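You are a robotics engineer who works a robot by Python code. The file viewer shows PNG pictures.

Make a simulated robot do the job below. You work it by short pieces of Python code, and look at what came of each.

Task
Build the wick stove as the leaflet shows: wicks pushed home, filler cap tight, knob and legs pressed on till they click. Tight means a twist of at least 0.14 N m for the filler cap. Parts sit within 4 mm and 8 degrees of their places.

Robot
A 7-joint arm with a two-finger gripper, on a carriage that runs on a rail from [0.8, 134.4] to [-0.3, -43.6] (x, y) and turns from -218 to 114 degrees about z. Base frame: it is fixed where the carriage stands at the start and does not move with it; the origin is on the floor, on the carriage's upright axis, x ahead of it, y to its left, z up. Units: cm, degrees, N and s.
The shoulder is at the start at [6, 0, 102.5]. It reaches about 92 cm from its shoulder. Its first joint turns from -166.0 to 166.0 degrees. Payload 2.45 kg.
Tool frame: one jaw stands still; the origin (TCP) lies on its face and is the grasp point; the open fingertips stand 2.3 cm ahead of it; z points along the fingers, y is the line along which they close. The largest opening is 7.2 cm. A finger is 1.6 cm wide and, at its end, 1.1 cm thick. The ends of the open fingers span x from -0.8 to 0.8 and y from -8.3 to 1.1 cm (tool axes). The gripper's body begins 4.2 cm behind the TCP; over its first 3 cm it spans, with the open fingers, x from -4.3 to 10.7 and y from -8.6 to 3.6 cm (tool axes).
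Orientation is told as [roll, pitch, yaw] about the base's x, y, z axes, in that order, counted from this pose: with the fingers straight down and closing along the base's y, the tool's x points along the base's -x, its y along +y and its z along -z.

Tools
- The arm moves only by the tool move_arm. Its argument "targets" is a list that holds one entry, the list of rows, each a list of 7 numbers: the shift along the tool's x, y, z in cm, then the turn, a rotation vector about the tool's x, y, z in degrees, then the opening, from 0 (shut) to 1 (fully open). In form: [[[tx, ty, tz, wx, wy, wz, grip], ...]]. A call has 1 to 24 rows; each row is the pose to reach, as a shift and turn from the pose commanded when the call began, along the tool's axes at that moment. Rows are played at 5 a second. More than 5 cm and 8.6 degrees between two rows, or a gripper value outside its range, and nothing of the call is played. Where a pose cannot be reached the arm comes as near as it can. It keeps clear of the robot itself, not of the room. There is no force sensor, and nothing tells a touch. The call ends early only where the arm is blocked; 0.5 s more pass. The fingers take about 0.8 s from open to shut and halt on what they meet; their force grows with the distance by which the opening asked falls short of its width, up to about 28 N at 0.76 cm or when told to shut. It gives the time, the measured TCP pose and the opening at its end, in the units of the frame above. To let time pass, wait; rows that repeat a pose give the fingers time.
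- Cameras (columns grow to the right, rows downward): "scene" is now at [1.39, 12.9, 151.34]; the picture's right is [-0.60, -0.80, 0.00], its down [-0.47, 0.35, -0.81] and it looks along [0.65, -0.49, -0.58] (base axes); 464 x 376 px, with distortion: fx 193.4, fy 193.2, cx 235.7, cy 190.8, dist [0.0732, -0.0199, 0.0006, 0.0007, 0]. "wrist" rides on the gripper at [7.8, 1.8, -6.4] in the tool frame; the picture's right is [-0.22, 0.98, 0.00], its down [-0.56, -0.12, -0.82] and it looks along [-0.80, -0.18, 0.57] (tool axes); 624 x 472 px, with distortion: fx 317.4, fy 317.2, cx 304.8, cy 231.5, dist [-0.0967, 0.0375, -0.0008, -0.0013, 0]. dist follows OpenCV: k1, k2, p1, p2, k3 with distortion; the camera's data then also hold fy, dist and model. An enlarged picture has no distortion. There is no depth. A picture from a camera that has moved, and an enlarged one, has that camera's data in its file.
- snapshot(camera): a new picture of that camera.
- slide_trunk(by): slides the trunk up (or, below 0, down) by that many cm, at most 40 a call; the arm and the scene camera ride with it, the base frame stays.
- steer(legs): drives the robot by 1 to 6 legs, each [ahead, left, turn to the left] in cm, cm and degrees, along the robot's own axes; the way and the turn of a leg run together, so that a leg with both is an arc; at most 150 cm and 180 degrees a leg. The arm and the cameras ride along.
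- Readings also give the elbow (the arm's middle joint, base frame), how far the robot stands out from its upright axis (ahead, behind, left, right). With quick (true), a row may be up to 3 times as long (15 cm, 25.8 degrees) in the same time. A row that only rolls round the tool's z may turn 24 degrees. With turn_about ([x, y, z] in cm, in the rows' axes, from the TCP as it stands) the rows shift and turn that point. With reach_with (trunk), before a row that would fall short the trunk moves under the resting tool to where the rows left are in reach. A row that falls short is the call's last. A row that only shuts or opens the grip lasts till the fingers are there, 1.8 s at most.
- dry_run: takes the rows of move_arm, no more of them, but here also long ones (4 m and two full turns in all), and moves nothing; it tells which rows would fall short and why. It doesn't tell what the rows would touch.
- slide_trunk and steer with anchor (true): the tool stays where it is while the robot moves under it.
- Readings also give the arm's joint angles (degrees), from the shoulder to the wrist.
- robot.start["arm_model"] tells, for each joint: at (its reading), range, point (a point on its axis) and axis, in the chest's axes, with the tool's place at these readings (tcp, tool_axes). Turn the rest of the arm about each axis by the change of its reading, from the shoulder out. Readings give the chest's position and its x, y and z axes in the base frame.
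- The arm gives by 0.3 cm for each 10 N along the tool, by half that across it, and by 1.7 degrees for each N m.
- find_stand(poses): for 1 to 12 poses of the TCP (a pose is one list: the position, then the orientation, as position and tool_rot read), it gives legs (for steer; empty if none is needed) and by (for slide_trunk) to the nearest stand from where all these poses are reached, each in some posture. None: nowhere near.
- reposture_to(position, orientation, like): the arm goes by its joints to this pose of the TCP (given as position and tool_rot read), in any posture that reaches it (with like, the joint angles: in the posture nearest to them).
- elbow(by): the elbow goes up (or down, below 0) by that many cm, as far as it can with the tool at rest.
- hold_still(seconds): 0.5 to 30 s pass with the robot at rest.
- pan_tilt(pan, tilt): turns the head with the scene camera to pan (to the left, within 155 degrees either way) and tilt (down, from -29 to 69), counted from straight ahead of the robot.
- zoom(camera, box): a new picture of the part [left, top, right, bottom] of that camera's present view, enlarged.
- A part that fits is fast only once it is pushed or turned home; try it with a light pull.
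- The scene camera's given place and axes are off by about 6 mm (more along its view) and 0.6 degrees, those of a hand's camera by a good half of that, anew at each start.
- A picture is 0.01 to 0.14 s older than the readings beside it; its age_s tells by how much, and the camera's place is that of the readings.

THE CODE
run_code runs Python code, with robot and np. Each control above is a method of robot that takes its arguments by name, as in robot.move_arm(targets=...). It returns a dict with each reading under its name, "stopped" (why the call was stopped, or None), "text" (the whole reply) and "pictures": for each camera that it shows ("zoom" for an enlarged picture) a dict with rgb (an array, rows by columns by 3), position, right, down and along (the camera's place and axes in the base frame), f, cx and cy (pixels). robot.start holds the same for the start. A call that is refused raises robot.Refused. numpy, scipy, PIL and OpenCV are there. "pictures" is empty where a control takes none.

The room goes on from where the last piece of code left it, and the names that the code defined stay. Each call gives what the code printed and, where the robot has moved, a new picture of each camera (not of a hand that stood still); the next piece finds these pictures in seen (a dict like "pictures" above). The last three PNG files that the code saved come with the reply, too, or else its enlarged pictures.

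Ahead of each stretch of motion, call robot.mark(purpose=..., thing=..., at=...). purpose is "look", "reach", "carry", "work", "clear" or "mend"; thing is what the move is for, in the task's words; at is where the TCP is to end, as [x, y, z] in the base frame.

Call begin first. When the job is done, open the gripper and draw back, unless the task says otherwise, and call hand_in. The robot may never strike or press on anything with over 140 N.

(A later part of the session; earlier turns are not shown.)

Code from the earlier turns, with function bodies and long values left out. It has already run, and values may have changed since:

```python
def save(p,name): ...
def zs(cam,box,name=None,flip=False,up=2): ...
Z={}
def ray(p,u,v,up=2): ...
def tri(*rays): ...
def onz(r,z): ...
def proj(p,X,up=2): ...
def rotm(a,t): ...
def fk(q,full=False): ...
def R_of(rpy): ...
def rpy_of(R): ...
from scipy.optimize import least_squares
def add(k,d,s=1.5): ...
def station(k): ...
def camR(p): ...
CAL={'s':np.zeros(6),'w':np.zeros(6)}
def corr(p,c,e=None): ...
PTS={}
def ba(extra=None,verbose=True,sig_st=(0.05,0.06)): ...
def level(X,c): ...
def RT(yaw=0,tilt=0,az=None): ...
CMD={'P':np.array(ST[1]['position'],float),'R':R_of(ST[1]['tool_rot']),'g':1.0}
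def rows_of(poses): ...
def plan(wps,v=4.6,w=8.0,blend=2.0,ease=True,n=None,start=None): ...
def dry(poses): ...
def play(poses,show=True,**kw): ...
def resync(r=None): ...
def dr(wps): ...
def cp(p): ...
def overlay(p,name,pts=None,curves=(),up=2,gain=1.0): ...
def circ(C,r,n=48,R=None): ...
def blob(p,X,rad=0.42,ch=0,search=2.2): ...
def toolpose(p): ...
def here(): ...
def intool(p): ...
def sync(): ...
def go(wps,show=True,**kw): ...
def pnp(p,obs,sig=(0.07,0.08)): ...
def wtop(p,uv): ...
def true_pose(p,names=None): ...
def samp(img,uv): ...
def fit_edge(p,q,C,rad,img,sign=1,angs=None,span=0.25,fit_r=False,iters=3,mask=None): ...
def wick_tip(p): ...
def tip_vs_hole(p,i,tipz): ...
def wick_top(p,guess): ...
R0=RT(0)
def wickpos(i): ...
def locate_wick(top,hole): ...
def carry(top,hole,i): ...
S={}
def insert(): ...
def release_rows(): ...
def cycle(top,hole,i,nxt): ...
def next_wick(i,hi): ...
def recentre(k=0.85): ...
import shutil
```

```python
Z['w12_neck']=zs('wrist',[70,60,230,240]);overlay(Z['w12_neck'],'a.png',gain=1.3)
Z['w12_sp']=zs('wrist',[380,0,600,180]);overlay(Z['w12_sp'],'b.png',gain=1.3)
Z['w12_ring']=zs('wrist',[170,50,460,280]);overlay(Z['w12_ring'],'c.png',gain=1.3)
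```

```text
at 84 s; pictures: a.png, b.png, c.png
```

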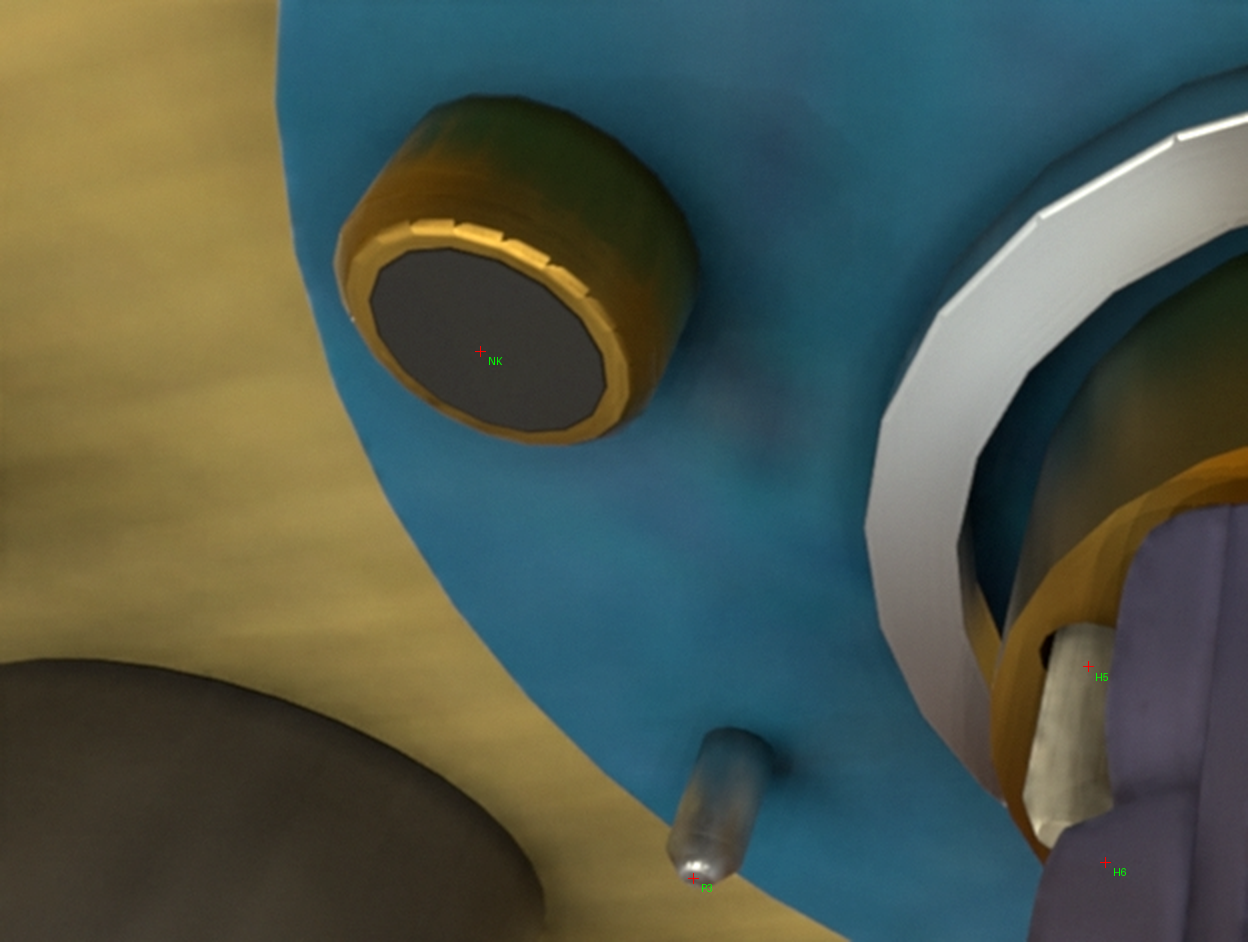

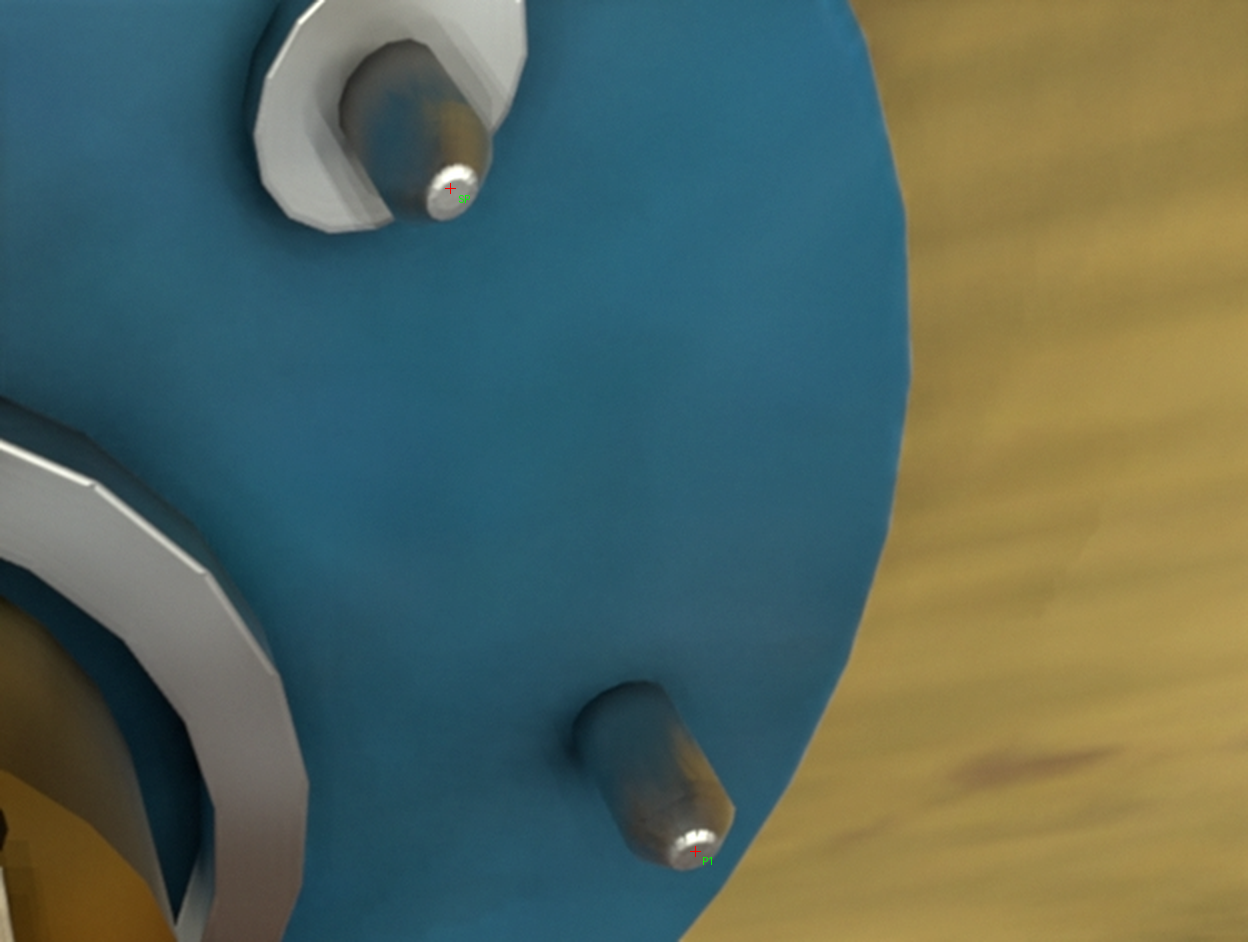

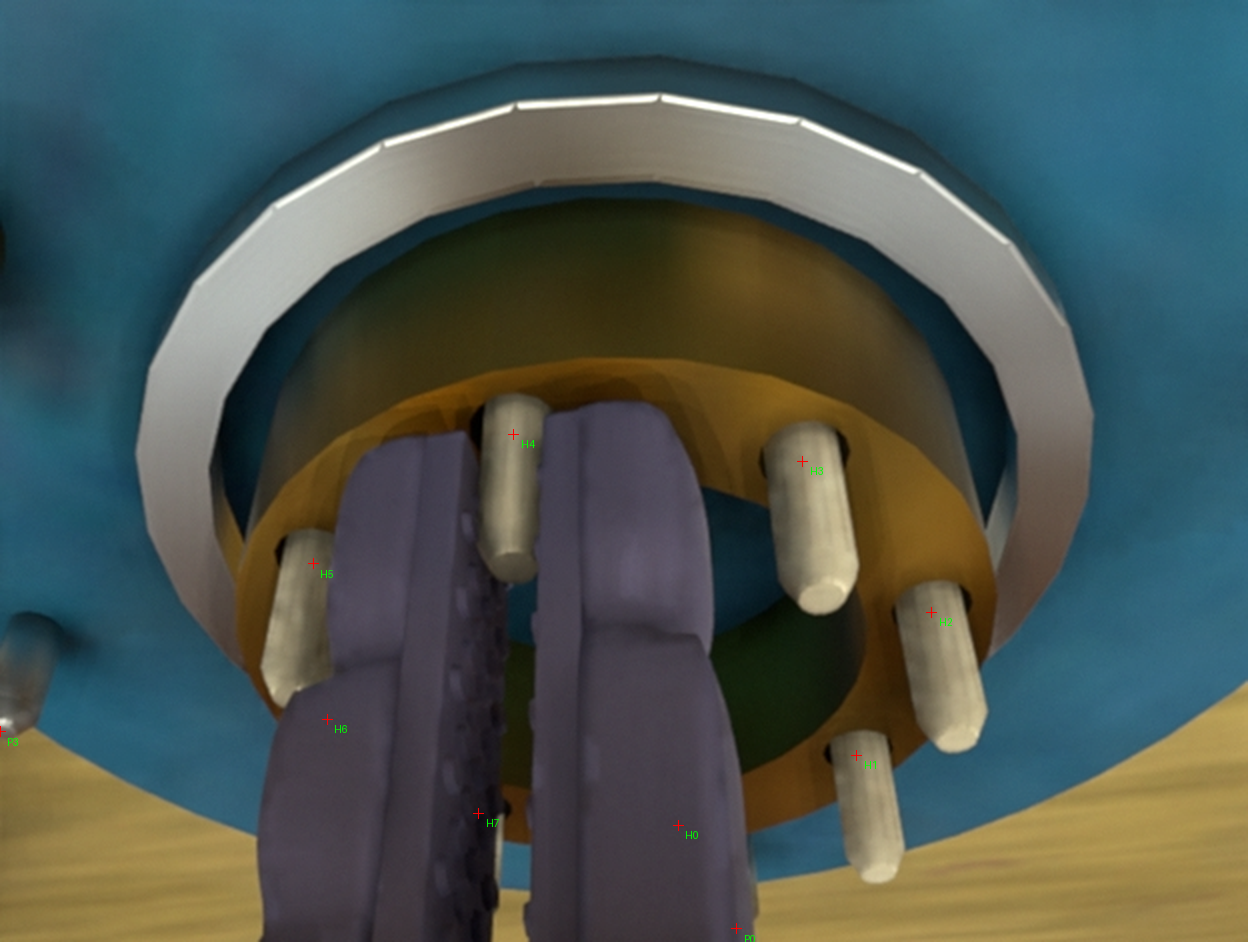

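```python
add('w11_neck',dict(NK=(461,238),P3=(587,874)),2)
add('w12_neck',dict(NK=(488,340),P3=(695,875)),2);add('w12_sp',dict(SP=(451,198),P1=(693,855)),2)
Z['w11_a']=Z['cur'];add('w11_a',dict(H4=(484,423)),2)
add('w12_ring',dict(H3=(805,458),H2=(933,607)),4)
X,SD=ba(level,sig_st=(0.06,0.08),verbose=False)
for n in ['NK','SP','P0','P1','P2','P3','H0','H4','H2','H6','cap','knob','spr','tube','slv','cas','bowl','K1','Q1','Q2','Q3','Q4','L0','L1']: print(n,PTS[n])
TC=np.mean([PTS[f'H{i}'] for i in range(8)],0);print('centre',TC)
def fixed(k,obs):
    return corr(Z[k],CAL[k[0]],pnp(Z[k],obs))
e12=pnp(Z['w12_neck'],dict(NK=(488,340),P3=(695,875)));e12b=pnp(Z['w12_sp'],dict(SP=(451,198),P1=(693,855)));print(e12,e12b)
e=(e12+e12b)/2;qn=corr(Z['w12_neck'],CAL['w'],e);qr=corr(Z['w12_ring'],CAL['w'],e);qp=corr(Z['w12_sp'],CAL['w'],e)
def rad(q,uv,z,C): return np.linalg.norm((onz(ray(q,*uv),z)-C)[:2])
print('neck base',[ (z,rad(qn,(500,95),z,PTS['NK']).round(2),rad(qn,(696,260),z,PTS['NK']).round(2)) for z in (82.8,83,83.2)],'top',rad(qn,(334,265),84.4,PTS['NK']))
for z in (83.4,83.6,83.8): print('ring out',z,[rad(qr,uv,z,TC).round(2) for uv in [(661,94),(137,452),(1093,415),(276,205),(1008,240)]],'in',[rad(qr,uv,z,TC).round(2) for uv in [(656,183),(210,468),(1016,432)]])
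for z in (82.8,83,83.2): print('base',z,rad(qr,(659,56),z,TC).round(2),rad(qr,(610,198),z,TC).round(2))
print('burner',[rad(qr,uv,85.5,TC).round(2) for uv in [(620,358),(236,600),(997,590),(865,630),(710,487)]])
for z in (83.2,83.4,83.6): print('collar',z,[rad(qp,uv,z,PTS['SP']).round(2) for uv in [(254,133),(330,233),(527,50)]],[rad(qp,uv,z,PTS['SP']).round(2) for uv in [(340,110),(410,39)]])
qs=cp(Z['s1_parts']);print('table z',PTS['K1'][2])
def width(q,a,b,X):
    dep=(X-q['position'])@q['along'];return np.hypot(a[0]-b[0],a[1]-b[1])/2/q['f']*dep
for n,a,b in [('cap',(376,686),(451,684)),('knob',(787,420),(843,420)),('knob',(790,455),(836,455)),('spr',(582,524),(712,524)),('spr',(632,510),(662,510)),('tube',(206,460),(342,452)),('slv',(59,305),(275,292)),('cas',(352,148),(605,148)),('bowl',(58,100),(335,85))]: print(n,width(qs,a,b,PTS[n]).round(2))
for n,uv in [('cap',(416,740)),('knob',(813,471)),('tube',(290,655)),('cas',(484,387))]:
    print(n,'base near edge r',rad(qs,uv,78.05,PTS[n]).round(2))
```

```text
NK [ 66.526 -48.08   84.471]
SP [ 65.839 -36.264  84.741]
P0 [ 80.582 -41.315  84.706]
P1 [ 71.614 -33.336  84.713]
P2 [ 63.642 -42.34   84.715]
P3 [ 72.639 -50.305  84.699]
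H0 [ 75.7   -41.608  85.484]
H4 [ 68.502 -42.02   85.479]
H2 [ 71.888 -38.222  85.483]
H6 [ 72.332 -45.403  85.476]
cap [ 58.424 -64.48   79.605]
knob [ 60.651 -88.236  80.225]
spr [ 60.808 -78.464  80.19 ]
tube [ 66.512 -63.317  86.926]
slv [ 77.943 -64.602  87.42 ]
cas [ 78.808 -81.975  88.353]
bowl [ 99.296 -77.372  82.407]
K1 [ 59.016 -25.152  78.054]
Q1 [106.152 -42.694  78.395]
Q2 [ 95.881 -48.905  78.394]
Q3 [102.049 -59.189  78.394]
Q4 [112.378 -52.99   78.395]
L0 [73.722  0.659 92.791]
L1 [73.817  5.606 92.806]
centre [ 72.108 -41.816  85.481]
[ 0.017 -0.021  0.034 -0.006  0.007  0.03 ] [-0.008 -0.019 -0.003 -0.002 -0.003  0.038]
neck base [(82.8, np.float64(0.97), np.float64(1.03)), (83, np.float64(1.08), np.float64(1.08)), (83.2, np.float64(1.2), np.float64(1.16))] top 1.0175191624073778
ring out 83.4 [np.float64(5.54), np.float64(5.7), np.float64(5.71), np.float64(5.55), np.float64(5.6)] in [np.float64(4.7), np.float64(4.87), np.float64(4.88)]
ring out 83.6 [np.float64(5.64), np.float64(5.65), np.float64(5.68), np.float64(5.62), np.float64(5.64)] in [np.float64(4.82), np.float64(4.84), np.float64(4.86)]
ring out 83.8 [np.float64(5.74), np.float64(5.62), np.float64(5.64), np.float64(5.69), np.float64(5.69)] in [np.float64(4.94), np.float64(4.82), np.float64(4.85)]
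base 82.8 5.57 4.17
base 83 5.67 4.3
base 83.2 5.76 4.42
burner [np.float64(4.32), np.float64(4.25), np.float64(4.28), np.float64(2.86), np.float64(2.95)]
collar 83.2 [np.float64(0.76), np.float64(0.86), np.float64(0.86)] [np.float64(0.25), np.float64(0.26)]
collar 83.4 [np.float64(0.8), np.float64(0.78), np.float64(0.79)] [np.float64(0.29), np.float64(0.31)]
collar 83.6 [np.float64(0.85), np.float64(0.71), np.float64(0.73)] [np.float64(0.35), np.float64(0.38)]
table z 78.05356677163745
cap 3.08
knob 2.61
knob 2.14
spr 5.79
spr 1.34
tube 5.61
slv 9.61
cas 12.18
bowl 15.05
cap base near edge r 1.56
knob base near edge r 1.29
tube base near edge r 2.64
cas base near edge r 6.04
at 84 s; pictures: none, as the robot has not moved
```

```python
c=CMD['P'].copy();c[2]=S['zh']
cap=PTS['cap'].copy();Rc=RT(8)
tgt=np.r_[cap[:2],80.95]+Rc@np.array([0,1.55+0.5,0])
robot.mark(purpose='reach',thing='filler cap',at=[round(float(v),1) for v in tgt])
rel=[(c,R0,0.0),(c+[0,0.03,0],R0,0.155),(c+[0,0.13,0.05],R0,0.155)]
pl=plan([(c+[0,0.13,3.3],R0,0.16),((61,-52,92.5),RT(4),0.45),(tgt+[-0.5,0.5,8.5],Rc,0.6),(tgt+[0,0,3.5],Rc,0.6),(tgt,Rc,0.6)],v=4,blend=1.3,start=rel[-1])
print(len(pl)+3);dry(rel+pl)
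r=play(rel+pl)
Z['w13_cap']=zs('wrist',[150,70,380,244]);overlay(Z['w13_cap'],'a.png',gain=1.2,curves=[circ(PTS['cap'],1.55),circ(np.r_[cap[:2],78.05],1.55)])
Z['s13']=zs('scene',[122,190,199,252]);overlay(Z['s13'],'b.png',up=3,gain=1.3,pts={f'W{i}':PTS[f'H{i}']+[0,0,1.73] for i in range(8)})
```

```text
14
every row is in reach
t 87.5 pos [ 58.31 -62.52  80.71] err [ 0.171 -0.07  -0.24 ] rot err [ 0.24 -0.27 -0.1 ] w 4.34 q [38.3, 57.2, 29.8, 93.3, -51.9, 46.9, -9.6] trunk 102.44
at 87 s; pictures: scene, wrist, a.png, b.png
```

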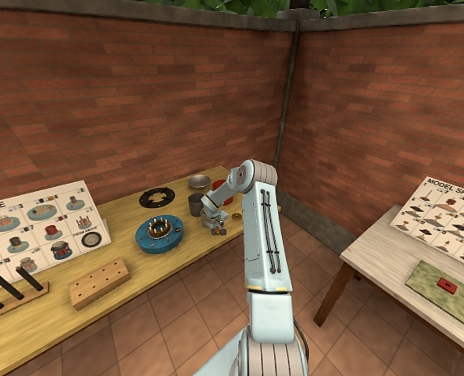

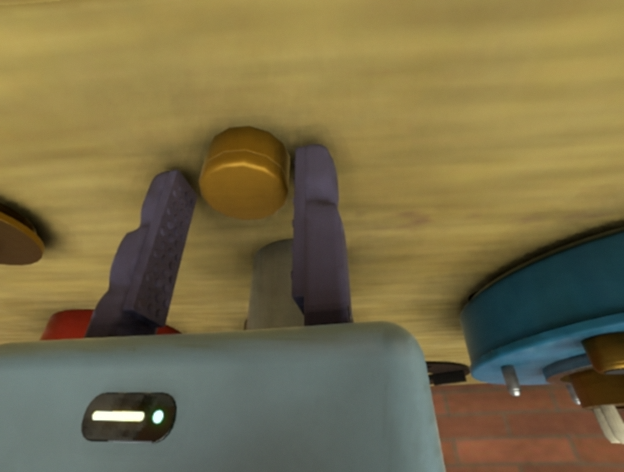

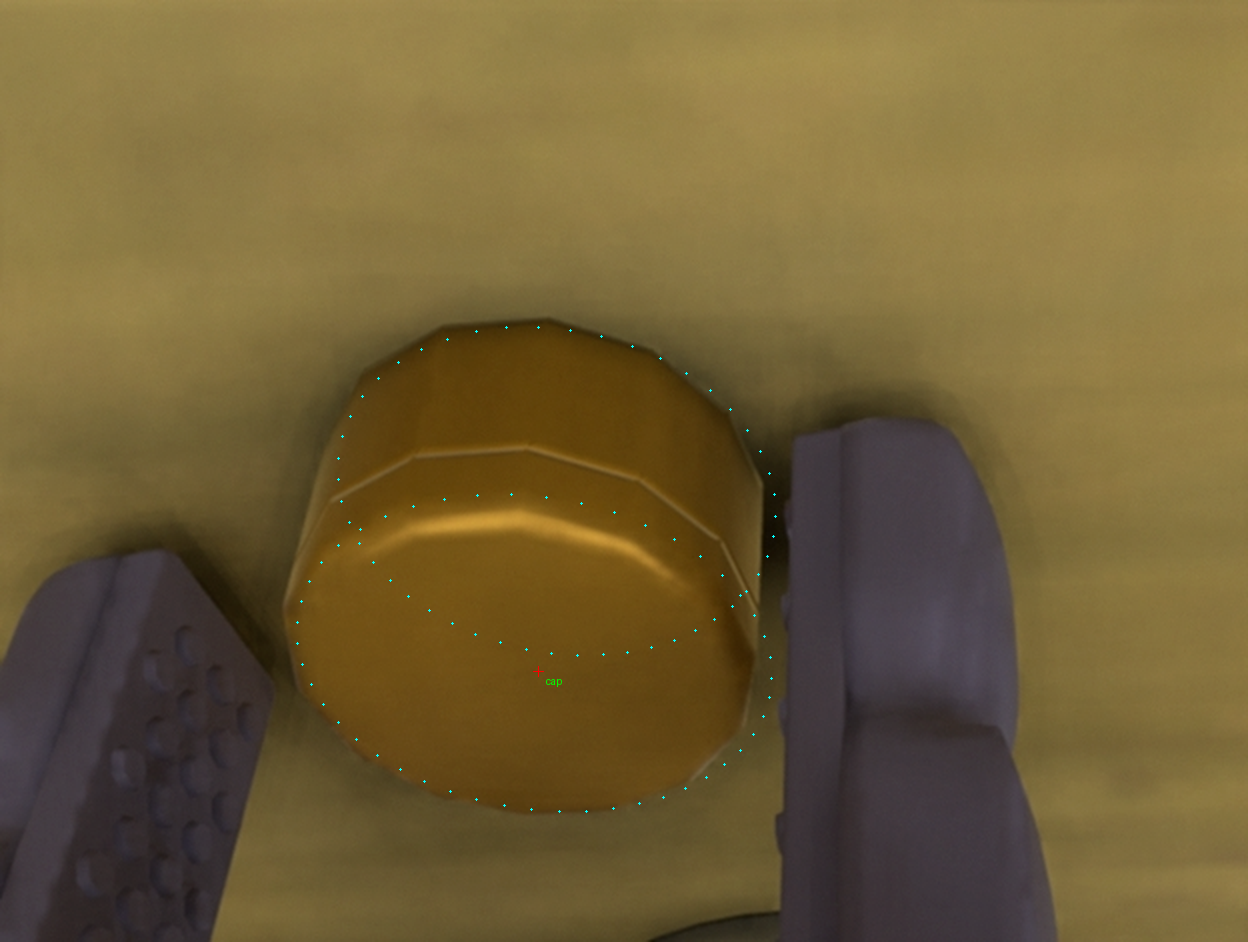

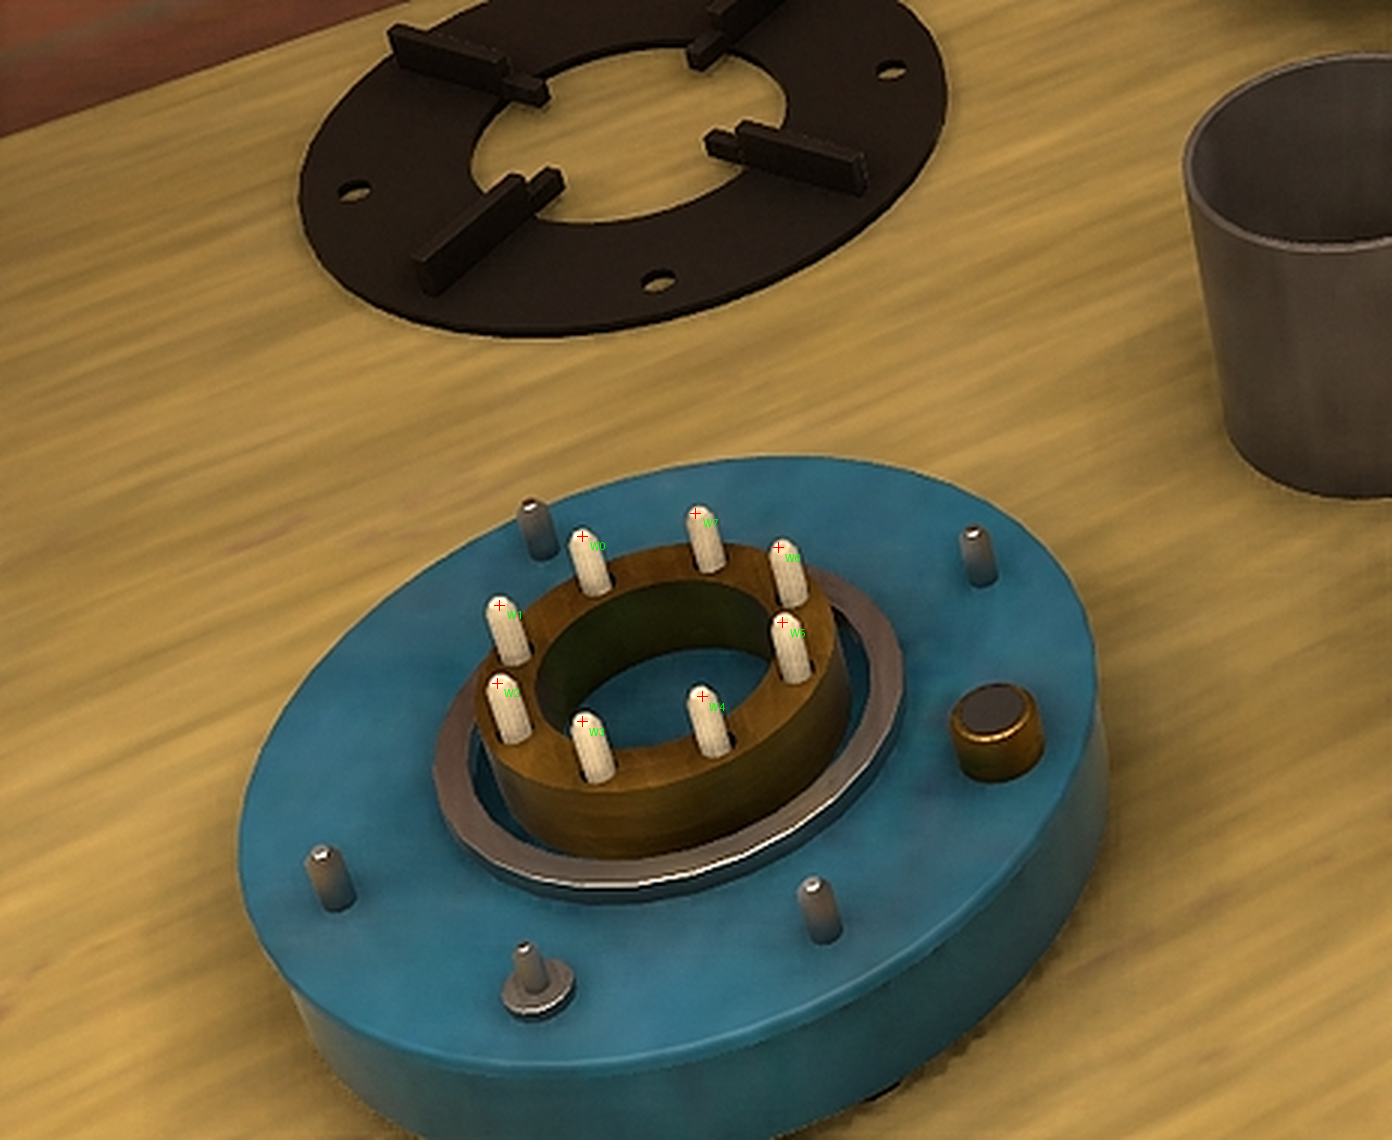

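```python
def fitcirc(Pts):
    Pts=np.array(Pts)[:,:2];s=least_squares(lambda x:np.linalg.norm(Pts-x[:2],axis=1)-x[2],np.r_[Pts.mean(0),1.5]);return s.x,abs(s.fun).max()
q=cp(Z['w13_cap']);P,R=toolpose(Z['w13_cap']);print(P,rpy_of(R))
bot=[(362,372),(443,326),(549,318),(655,350),(728,413),(763,486)];mid=[(333,498),(415,456),(529,447),(639,478),(719,540),(757,617)]
B=np.array([onz(ray(q,*uv),78.05) for uv in bot]);cb,res=fitcirc(B);print(cb,res,np.degrees(np.arctan2(B[:,1]-cb[1],B[:,0]-cb[0])))
for z in (79.1,79.2,79.3,79.4):
    M=np.array([onz(ray(q,*uv),z) for uv in mid]);print(z,*fitcirc(M),(M-B)[:,:2].mean(0))
print('in tool',R.T@(np.r_[cb[:2],78.05]-P))
```

```text
[ 58.241 -62.584  80.759] [ 0.255 -0.342  7.994]
[ 58.319 -64.54    1.535] 0.010850833172401542 [-140.597 -167.044  166.941  140.683  115.036   89.331]
79.1 [ 58.487 -64.605   1.557] 0.009605411345187997 [ 0.159 -0.057]
79.2 [ 58.384 -64.57    1.537] 0.009483918298992089 [ 0.069 -0.028]
79.3 [ 58.281 -64.535   1.517] 0.009362425251743023 [-0.021  0.   ]
79.4 [ 58.178 -64.5     1.497] 0.009240932204573227 [-0.111  0.029]
in tool [ 0.211 -1.96   2.699]
at 87 s; pictures: none, as the robot has not moved
```

```python
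CT=np.array([0,-1.55,2.95])  # cap's bottom centre in the tool frame
def at_point(X,R,off): return np.array(X,float)-R@off
Rg=RT(12.2);err=P-CMD['P']
g0=at_point(np.r_[cb[:2],78.05],Rg,CT)-err*0.7
NK=PTS['NK'];Y0=158
robot.mark(purpose='carry',thing='filler cap',at=[round(float(v),1) for v in at_point(np.r_[NK[:2],85.3],RT(Y0),CT)])
play([(g0,Rg,0.5),(g0,Rg,0.0),(g0,Rg,0.0)])
def pts_plan(wps,off,**kw):
    """like plan, but the waypoints are those of a point that rides with the tool"""
    st=(CMD['P']+CMD['R']@off,CMD['R'],CMD['g']) if 'start' not in kw else kw.pop('start')
    return [(P_-R_@off,R_,g_) for P_,R_,g_ in plan(wps,start=st,**kw)]
b0=CMD['P']+CMD['R']@CT
pl=pts_plan([(b0+[0,0.3,4],RT(25)),((58.8,-60,86.3),RT(62)),((63,-52.5,87.2),RT(118)),(np.r_[NK[:2],86.6],RT(Y0-6)),(np.r_[NK[:2],85.3],RT(Y0))],CT,v=3,w=8.2,blend=0.8)
print(len(pl));rr=dry(pl)
if 'every row' in rr['text']:
    r=play(pl)
    Z['w14']=zs('wrist',[150,50,380,224]);overlay(Z['w14'],'a.png',gain=1.2,curves=[circ(NK,0.8)])
    Z['s14']=zs('scene',[135,200,212,262]);overlay(Z['s14'],'b.png',up=3,gain=1.3)
```

```text
t 88.3 pos [ 58.07 -62.98  80.92] err [ 0.15  -0.049 -0.214] rot err [ 0.24 -0.15  0.  ] w 3.01 q [39.3, 57.1, 30.5, 93.4, -52.7, 47.4, -14.1] trunk 102.44
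20
every row is in reach
t 92.8 pos [ 66.01 -49.48  88.27] err [0.064 0.037 0.02 ] rot err [ 0.2 -0.3  0.1] w 3.01 q [32.7, 62.2, 52.3, 81.1, -72.3, 73.1, -149.9] trunk 102.49
at 93 s; pictures: scene, wrist, a.png, b.png
```

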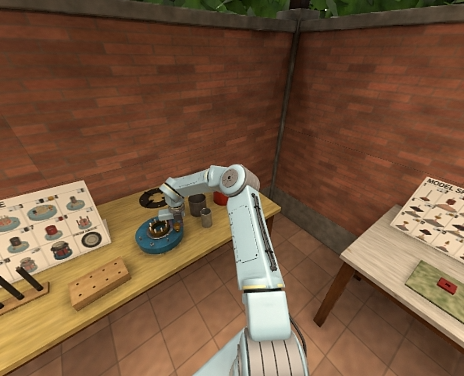

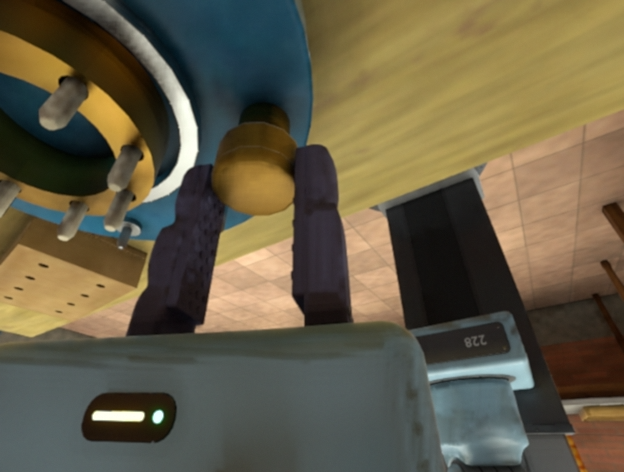

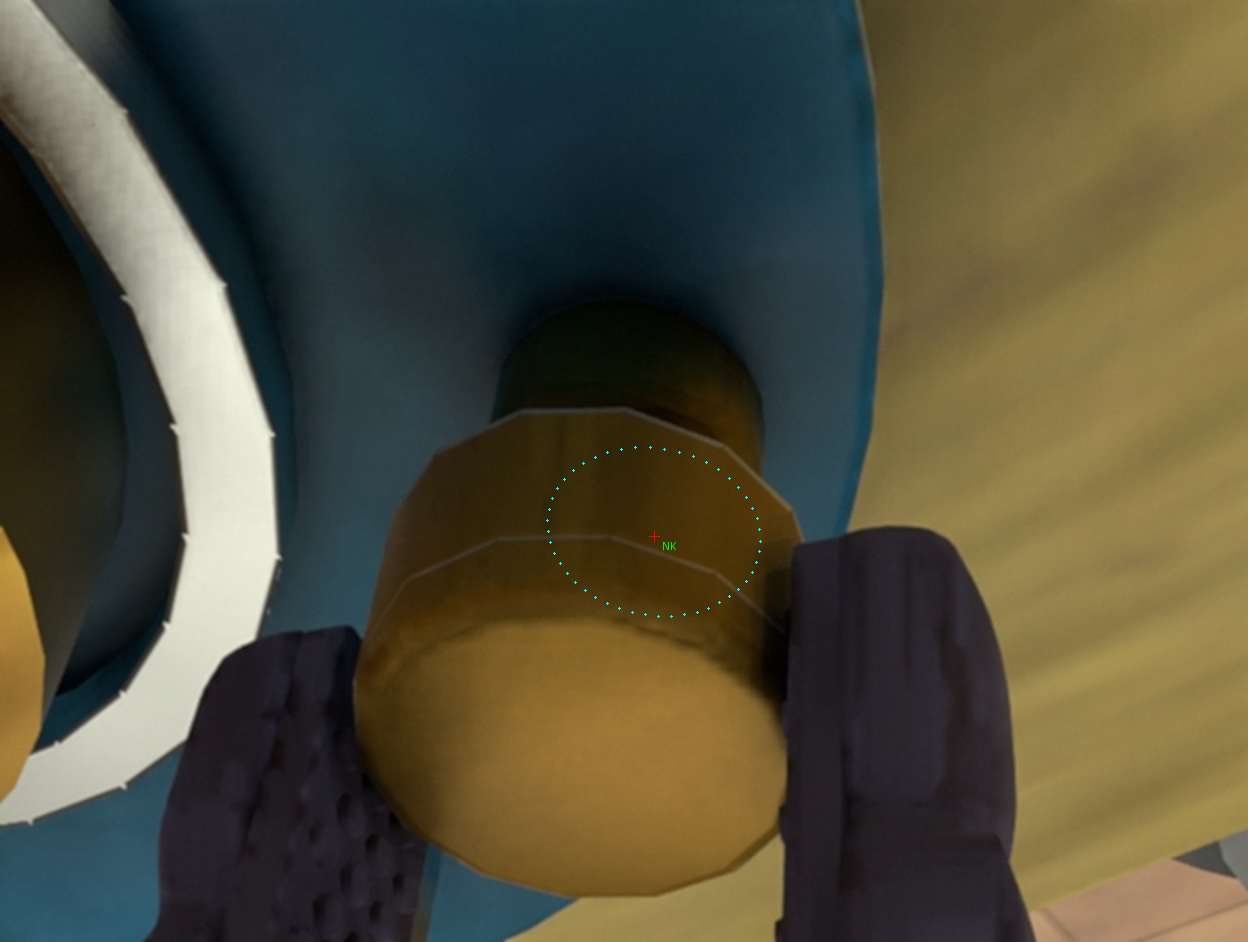

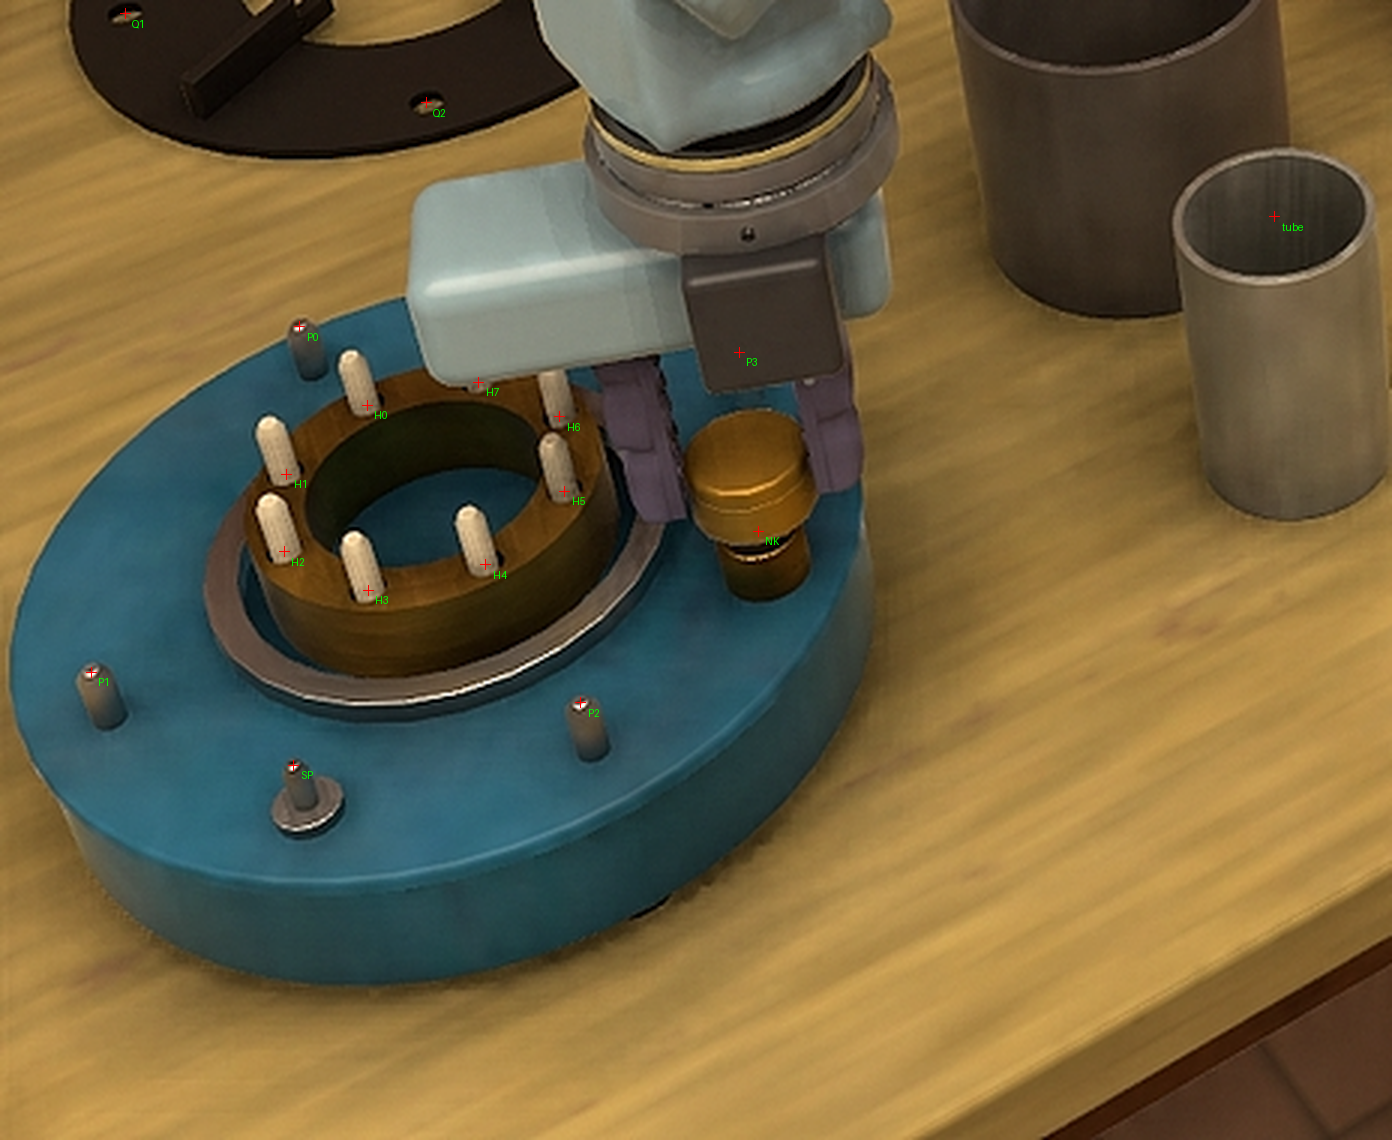

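```python
Z['w14_b']=zs('wrist',[0,150,200,345]);print(overlay(Z['w14_b'],'a.png',gain=1.3))
for i in range(8):
    b=blob(Z['w14_b'],PTS[f'B{i}'],search=2.2);print(i,b and np.round(b,2),proj(cp(Z['w14_b']),PTS[f'B{i}']))
Z['w14_c']=zs('wrist',[20,0,330,240]);overlay(Z['w14_c'],'b.png',gain=1.5,curves=[circ(np.r_[NK[:2],83],1.09),circ(np.r_[TC[:2],83.6],5.66,96),circ(TC,4.3,96)])
```

```text
{'B0': (613.6, 655.1), 'B1': (530.0, 702.4), 'B2': (455.6, 743.9), 'B3': (391.0, 780.8), 'B4': (326.0, 561.3), 'B5': (252.1, 620.3), 'B6': (190.3, 672.2), 'B7': (136.0, 717.3), 'H2': (157.1, 176.9), 'H3': (516.4, 275.7), 'H4': (755.7, 226.7), 'H5': (784.5, 21.1), 'K0': (792.2, 662.4), 'K1': (844.6, 498.3), 'K2': (524.6, 687.6), 'K3': (211.5, 462.0), 'P1': (63.9, 314.9), 'P2': (1184.5, 396.9), 'SP': (719.0, 470.1), 'T0': (500.3, 927.0), 'T4': (161.2, 859.6), 'T5': (91.7, 901.7), 'T6': (34.4, 938.2)}
0 [606.23 648.48   0.37] [613.62  655.122]
1 [526.32 696.23   0.37] [530.033 702.388]
2 [456.19 738.16   0.36] [455.597 743.946]
3 [393.72 775.35   0.37] [391.033 780.776]
4 [320.19 555.41   0.38] [326.048 561.267]
5 [251.62 615.34   0.38] [252.134 620.268]
6 [192.72 667.09   0.37] [190.299 672.198]
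7 [140.79 712.14   0.37] [135.985 717.267]
at 93 s; pictures: a.png, b.png
```

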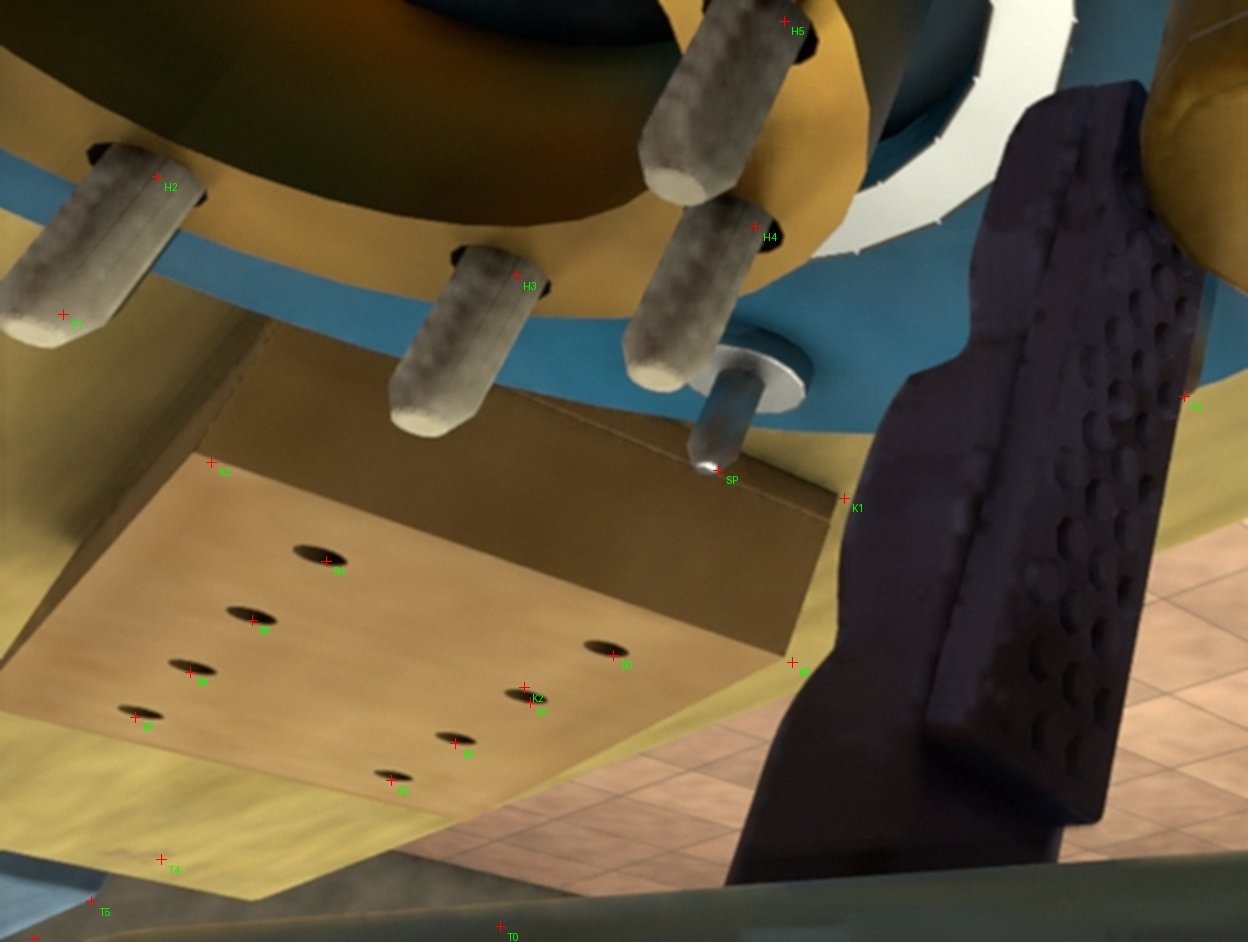

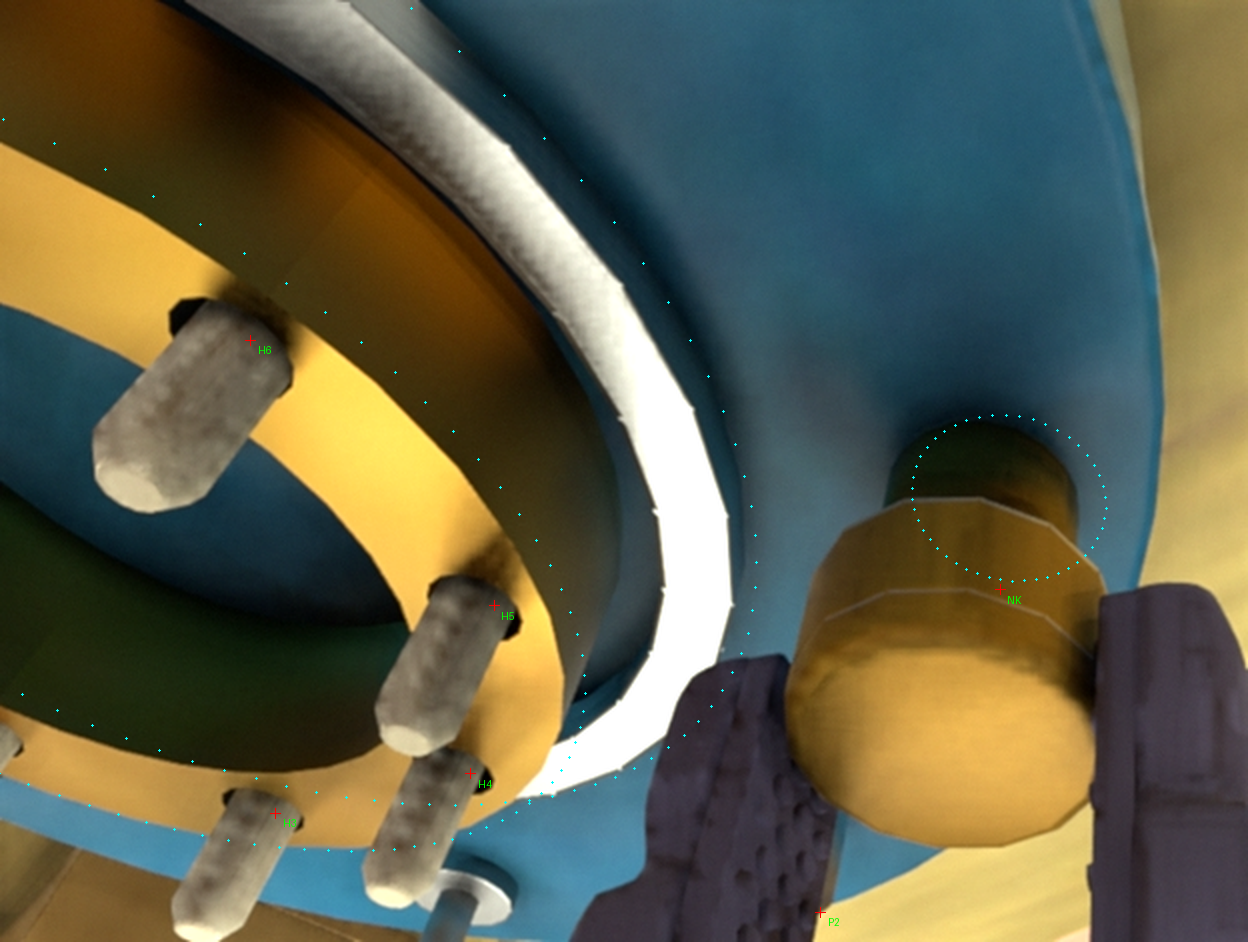

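```python
CAL_OLD={k:v.copy() for k,v in CAL.items()};PTS_OLD={k:v.copy() for k,v in PTS.items()}
add('w14_b',dict(SP=(707,468),H2=(147,176),H3=(501,273)),2)
for i in range(8):
    b=blob(Z['w14_b'],PTS[f'B{i}'],search=2.2); add('w14_b',{f'B{i}':b[:2]},3)
add('w14_c',dict(H6=(231,344),H5=(475,607)),3)
X,SD=ba(level,sig_st=(0.06,0.08))
TC=np.mean([PTS[f'H{i}'] for i in range(8)],0);NK=PTS['NK'];print(TC,NK,PTS['SP'],PTS['K1'])
A=intool(Z['f_mov']);B=intool(Z['w2_f'])
for a,b in [((718,72),(396,208)),((842,186),(499,412))]:
    o1,d1=ray(A,*a);o2,d2=ray(B,*b);print(tri((o1+[0,7.19,0],d1),(o2+[0,1.79,0],d2)))
```

```text
cal {'s': array([ 0.309, -0.05 , -0.563, -0.233,  0.413, -0.587]), 'w': array([ 0.221, -0.018,  0.119,  0.007, -0.13 , -0.035])} sd [0.156 0.229 0.172 0.099 0.1   0.095 0.045 0.19  0.137 0.064 0.064 0.063] cost 37.7221232035584
s1_far rms 0.29 st [0.001 0.005 0.01  0.003 0.008 0.003]
s1_parts rms 0.31 st [0.001 0.005 0.01  0.003 0.008 0.003]
s1_tank rms 0.65 st [0.001 0.005 0.01  0.003 0.008 0.003]
s1_wicks rms 0.72 st [0.001 0.005 0.01  0.003 0.008 0.003]
s_far rms 0.35 st [-0.008 -0.006 -0.005 -0.013  0.006 -0.004]
s_legs rms 0.2 st [-0.008 -0.006 -0.005 -0.013  0.006 -0.004]
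s_parts rms 0.7 st [-0.008 -0.006 -0.005 -0.013  0.006 -0.004]
s_tank rms 0.57 st [-0.008 -0.006 -0.005 -0.013  0.006 -0.004]
s_wicks rms 0.69 st [-0.008 -0.006 -0.005 -0.013  0.006 -0.004]
w11_a rms 1.1 st [-0.029  0.021  0.004  0.022  0.025 -0.049]
w11_neck rms 0.91 st [-0.029  0.021  0.004  0.022  0.025 -0.049]
w12_neck rms 0.96 st [-0.002 -0.023  0.014 -0.058  0.     0.111]
w12_ring rms 2.29 st [-0.002 -0.023  0.014 -0.058  0.     0.111]
w12_sp rms 0.85 st [-0.002 -0.023  0.014 -0.058  0.     0.111]
w14_b rms 1.25 st [-0.001 -0.005  0.057  0.066  0.001 -0.07 ]
w14_c rms 0.55 st [-0.001 -0.005  0.057  0.066  0.001 -0.07 ]
w1_far rms 0.94 st [ 0.007 -0.009  0.011  0.03  -0.019 -0.06 ]
w1_tank rms 0.94 st [ 0.007 -0.009  0.011  0.03  -0.019 -0.06 ]
w2_a rms 0.65 st [ 0.018  0.02  -0.095  0.029  0.002  0.008]
w2_b rms 0.71 st [ 0.018  0.02  -0.095  0.029  0.002  0.008]
w2_tank rms 0.84 st [ 0.018  0.02  -0.095  0.029  0.002  0.008]
w3_a rms 0.42 st [ 0.097  0.003 -0.029  0.002 -0.028  0.099]
w3_b rms 0.71 st [ 0.097  0.003 -0.029  0.002 -0.028  0.099]
w3_tank rms 0.76 st [ 0.097  0.003 -0.029  0.002 -0.028  0.099]
w4_a rms 0.29 st [-0.069  0.012  0.014  0.006  0.029 -0.014]
w4_b rms 0.53 st [-0.069  0.012  0.014  0.006  0.029 -0.014]
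w_legs rms 0.26 st [-0.002 -0.018  0.005  0.016  0.017 -0.008]
w_parts rms 1.14 st [-0.002 -0.018  0.005  0.016  0.017 -0.008]
w_tank rms 0.47 st [-0.002 -0.018  0.005  0.016  0.017 -0.008]
w_wicks rms 0.79 st [-0.002 -0.018  0.005  0.016  0.017 -0.008]
[ 72.125 -41.682  85.487] [ 66.542 -47.95   84.483] [ 65.85  -36.13   84.748] [ 59.011 -25.032  78.053]
(array([ 0.718, -0.019,  2.208]), np.float64(0.005698420626554855))
(array([-0.765, -0.024,  2.24 ]), np.float64(0.020473619039924267))
at 93 s; pictures: none, as the robot has not moved
```

```python
T=intool(Z['w14']);P,R=toolpose(Z['w14']);q=cp(Z['w14'])
bot=[(436,454),(522,409),(625,407),(722,443),(793,513)];mid=[(412,577),(497,539),(610,536),(715,571)]
def fitc(Pts,r):
    Pts=np.array(Pts)[:,:2];s=least_squares(lambda x:np.linalg.norm(Pts-x,axis=1)-r,Pts.mean(0)-[1,0]);return s.x,abs(s.fun).max()
for z in (2.8,2.9,3.0,3.1):
    B=np.array([onz(ray(T,*uv),z) for uv in bot]);M=np.array([onz(ray(T,*uv),z-1.22) for uv in mid]);print(z,fitc(B,1.535),fitc(M,1.535),np.linalg.norm(np.diff(B,axis=0),axis=1).mean(),2*1.535*np.sin(np.pi/14))
nb=[(500,378),(530,330),(575,305),(620,299),(680,312),(730,345),(760,395)]
N=np.array([R.T@(onz(ray(q,*uv),83.0)-P) for uv in nb]);print('neck in tool',fitc(N,1.085),N[0,2],R.T@(np.r_[NK[:2],83]-P))
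```

```text
2.8 (array([ 0.18 , -1.415]), np.float64(0.017140615111985058)) (array([ 0.157, -1.408]), np.float64(0.0007462821553378962)) 0.6944707204802028 0.6831392672458851
2.9 (array([ 0.116, -1.445]), np.float64(0.012725236446244459)) (array([ 0.083, -1.447]), np.float64(0.001545853139629072)) 0.7021045251383595 0.6831392672458851
3.0 (array([ 0.052, -1.474]), np.float64(0.008170788095057224)) (array([ 0.01 , -1.486]), np.float64(0.003861505319457059)) 0.7097383297965164 0.6831392672458851
3.1 (array([-0.012, -1.504]), np.float64(0.0037412183301641644)) (array([-0.064, -1.526]), np.float64(0.006252214741155893)) 0.717372134454674 0.6831392672458851
neck in tool (array([-0.073, -1.478]), np.float64(0.006530636053134309)) 5.085413502864434 [-0.096 -1.438  5.079]
at 93 s; pictures: none, as the robot has not moved
```

```python
CT=np.array([0.1,-1.45,2.92])
d=R@np.array([-0.17,-0.02,0]);d[2]=0
c=CMD['P']+d;zb=(P+R@CT)[2];print(zb)
Rk=CMD['R']
r=play([(c+[0,0,-0.25],Rk,0),(c+[0,0,-0.7],Rk,0),(c+[0,0,-1.2],Rk,0),(c+[0,0,-1.6],Rk,0),(c+[0,0,83.35-zb],Rk,0)])
Z['w15']=zs('wrist',[150,50,380,224]);overlay(Z['w15'],'a.png',gain=1.4,curves=[circ(np.r_[NK[:2],83],1.09)])
Z['s15']=zs('scene',[135,200,212,262]);overlay(Z['s15'],'b.png',up=3,gain=1.3)
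P,R=toolpose(Z['w15']);print(P-CMD['P'],P+R@CT)
```

```text
85.1597907171871
t 94.0 pos [ 65.86 -49.35  86.61] err [0.065 0.085 0.17 ] rot err [ 0.37 -0.15 -0.  ] w 3.01 q [32.4, 63.4, 51.5, 81.7, -72.7, 71.2, -148.4] trunk 102.41
[0.126 0.185 0.2  ] [ 66.567 -47.929  83.729]
at 94 s; pictures: scene, wrist, a.png, b.png
```

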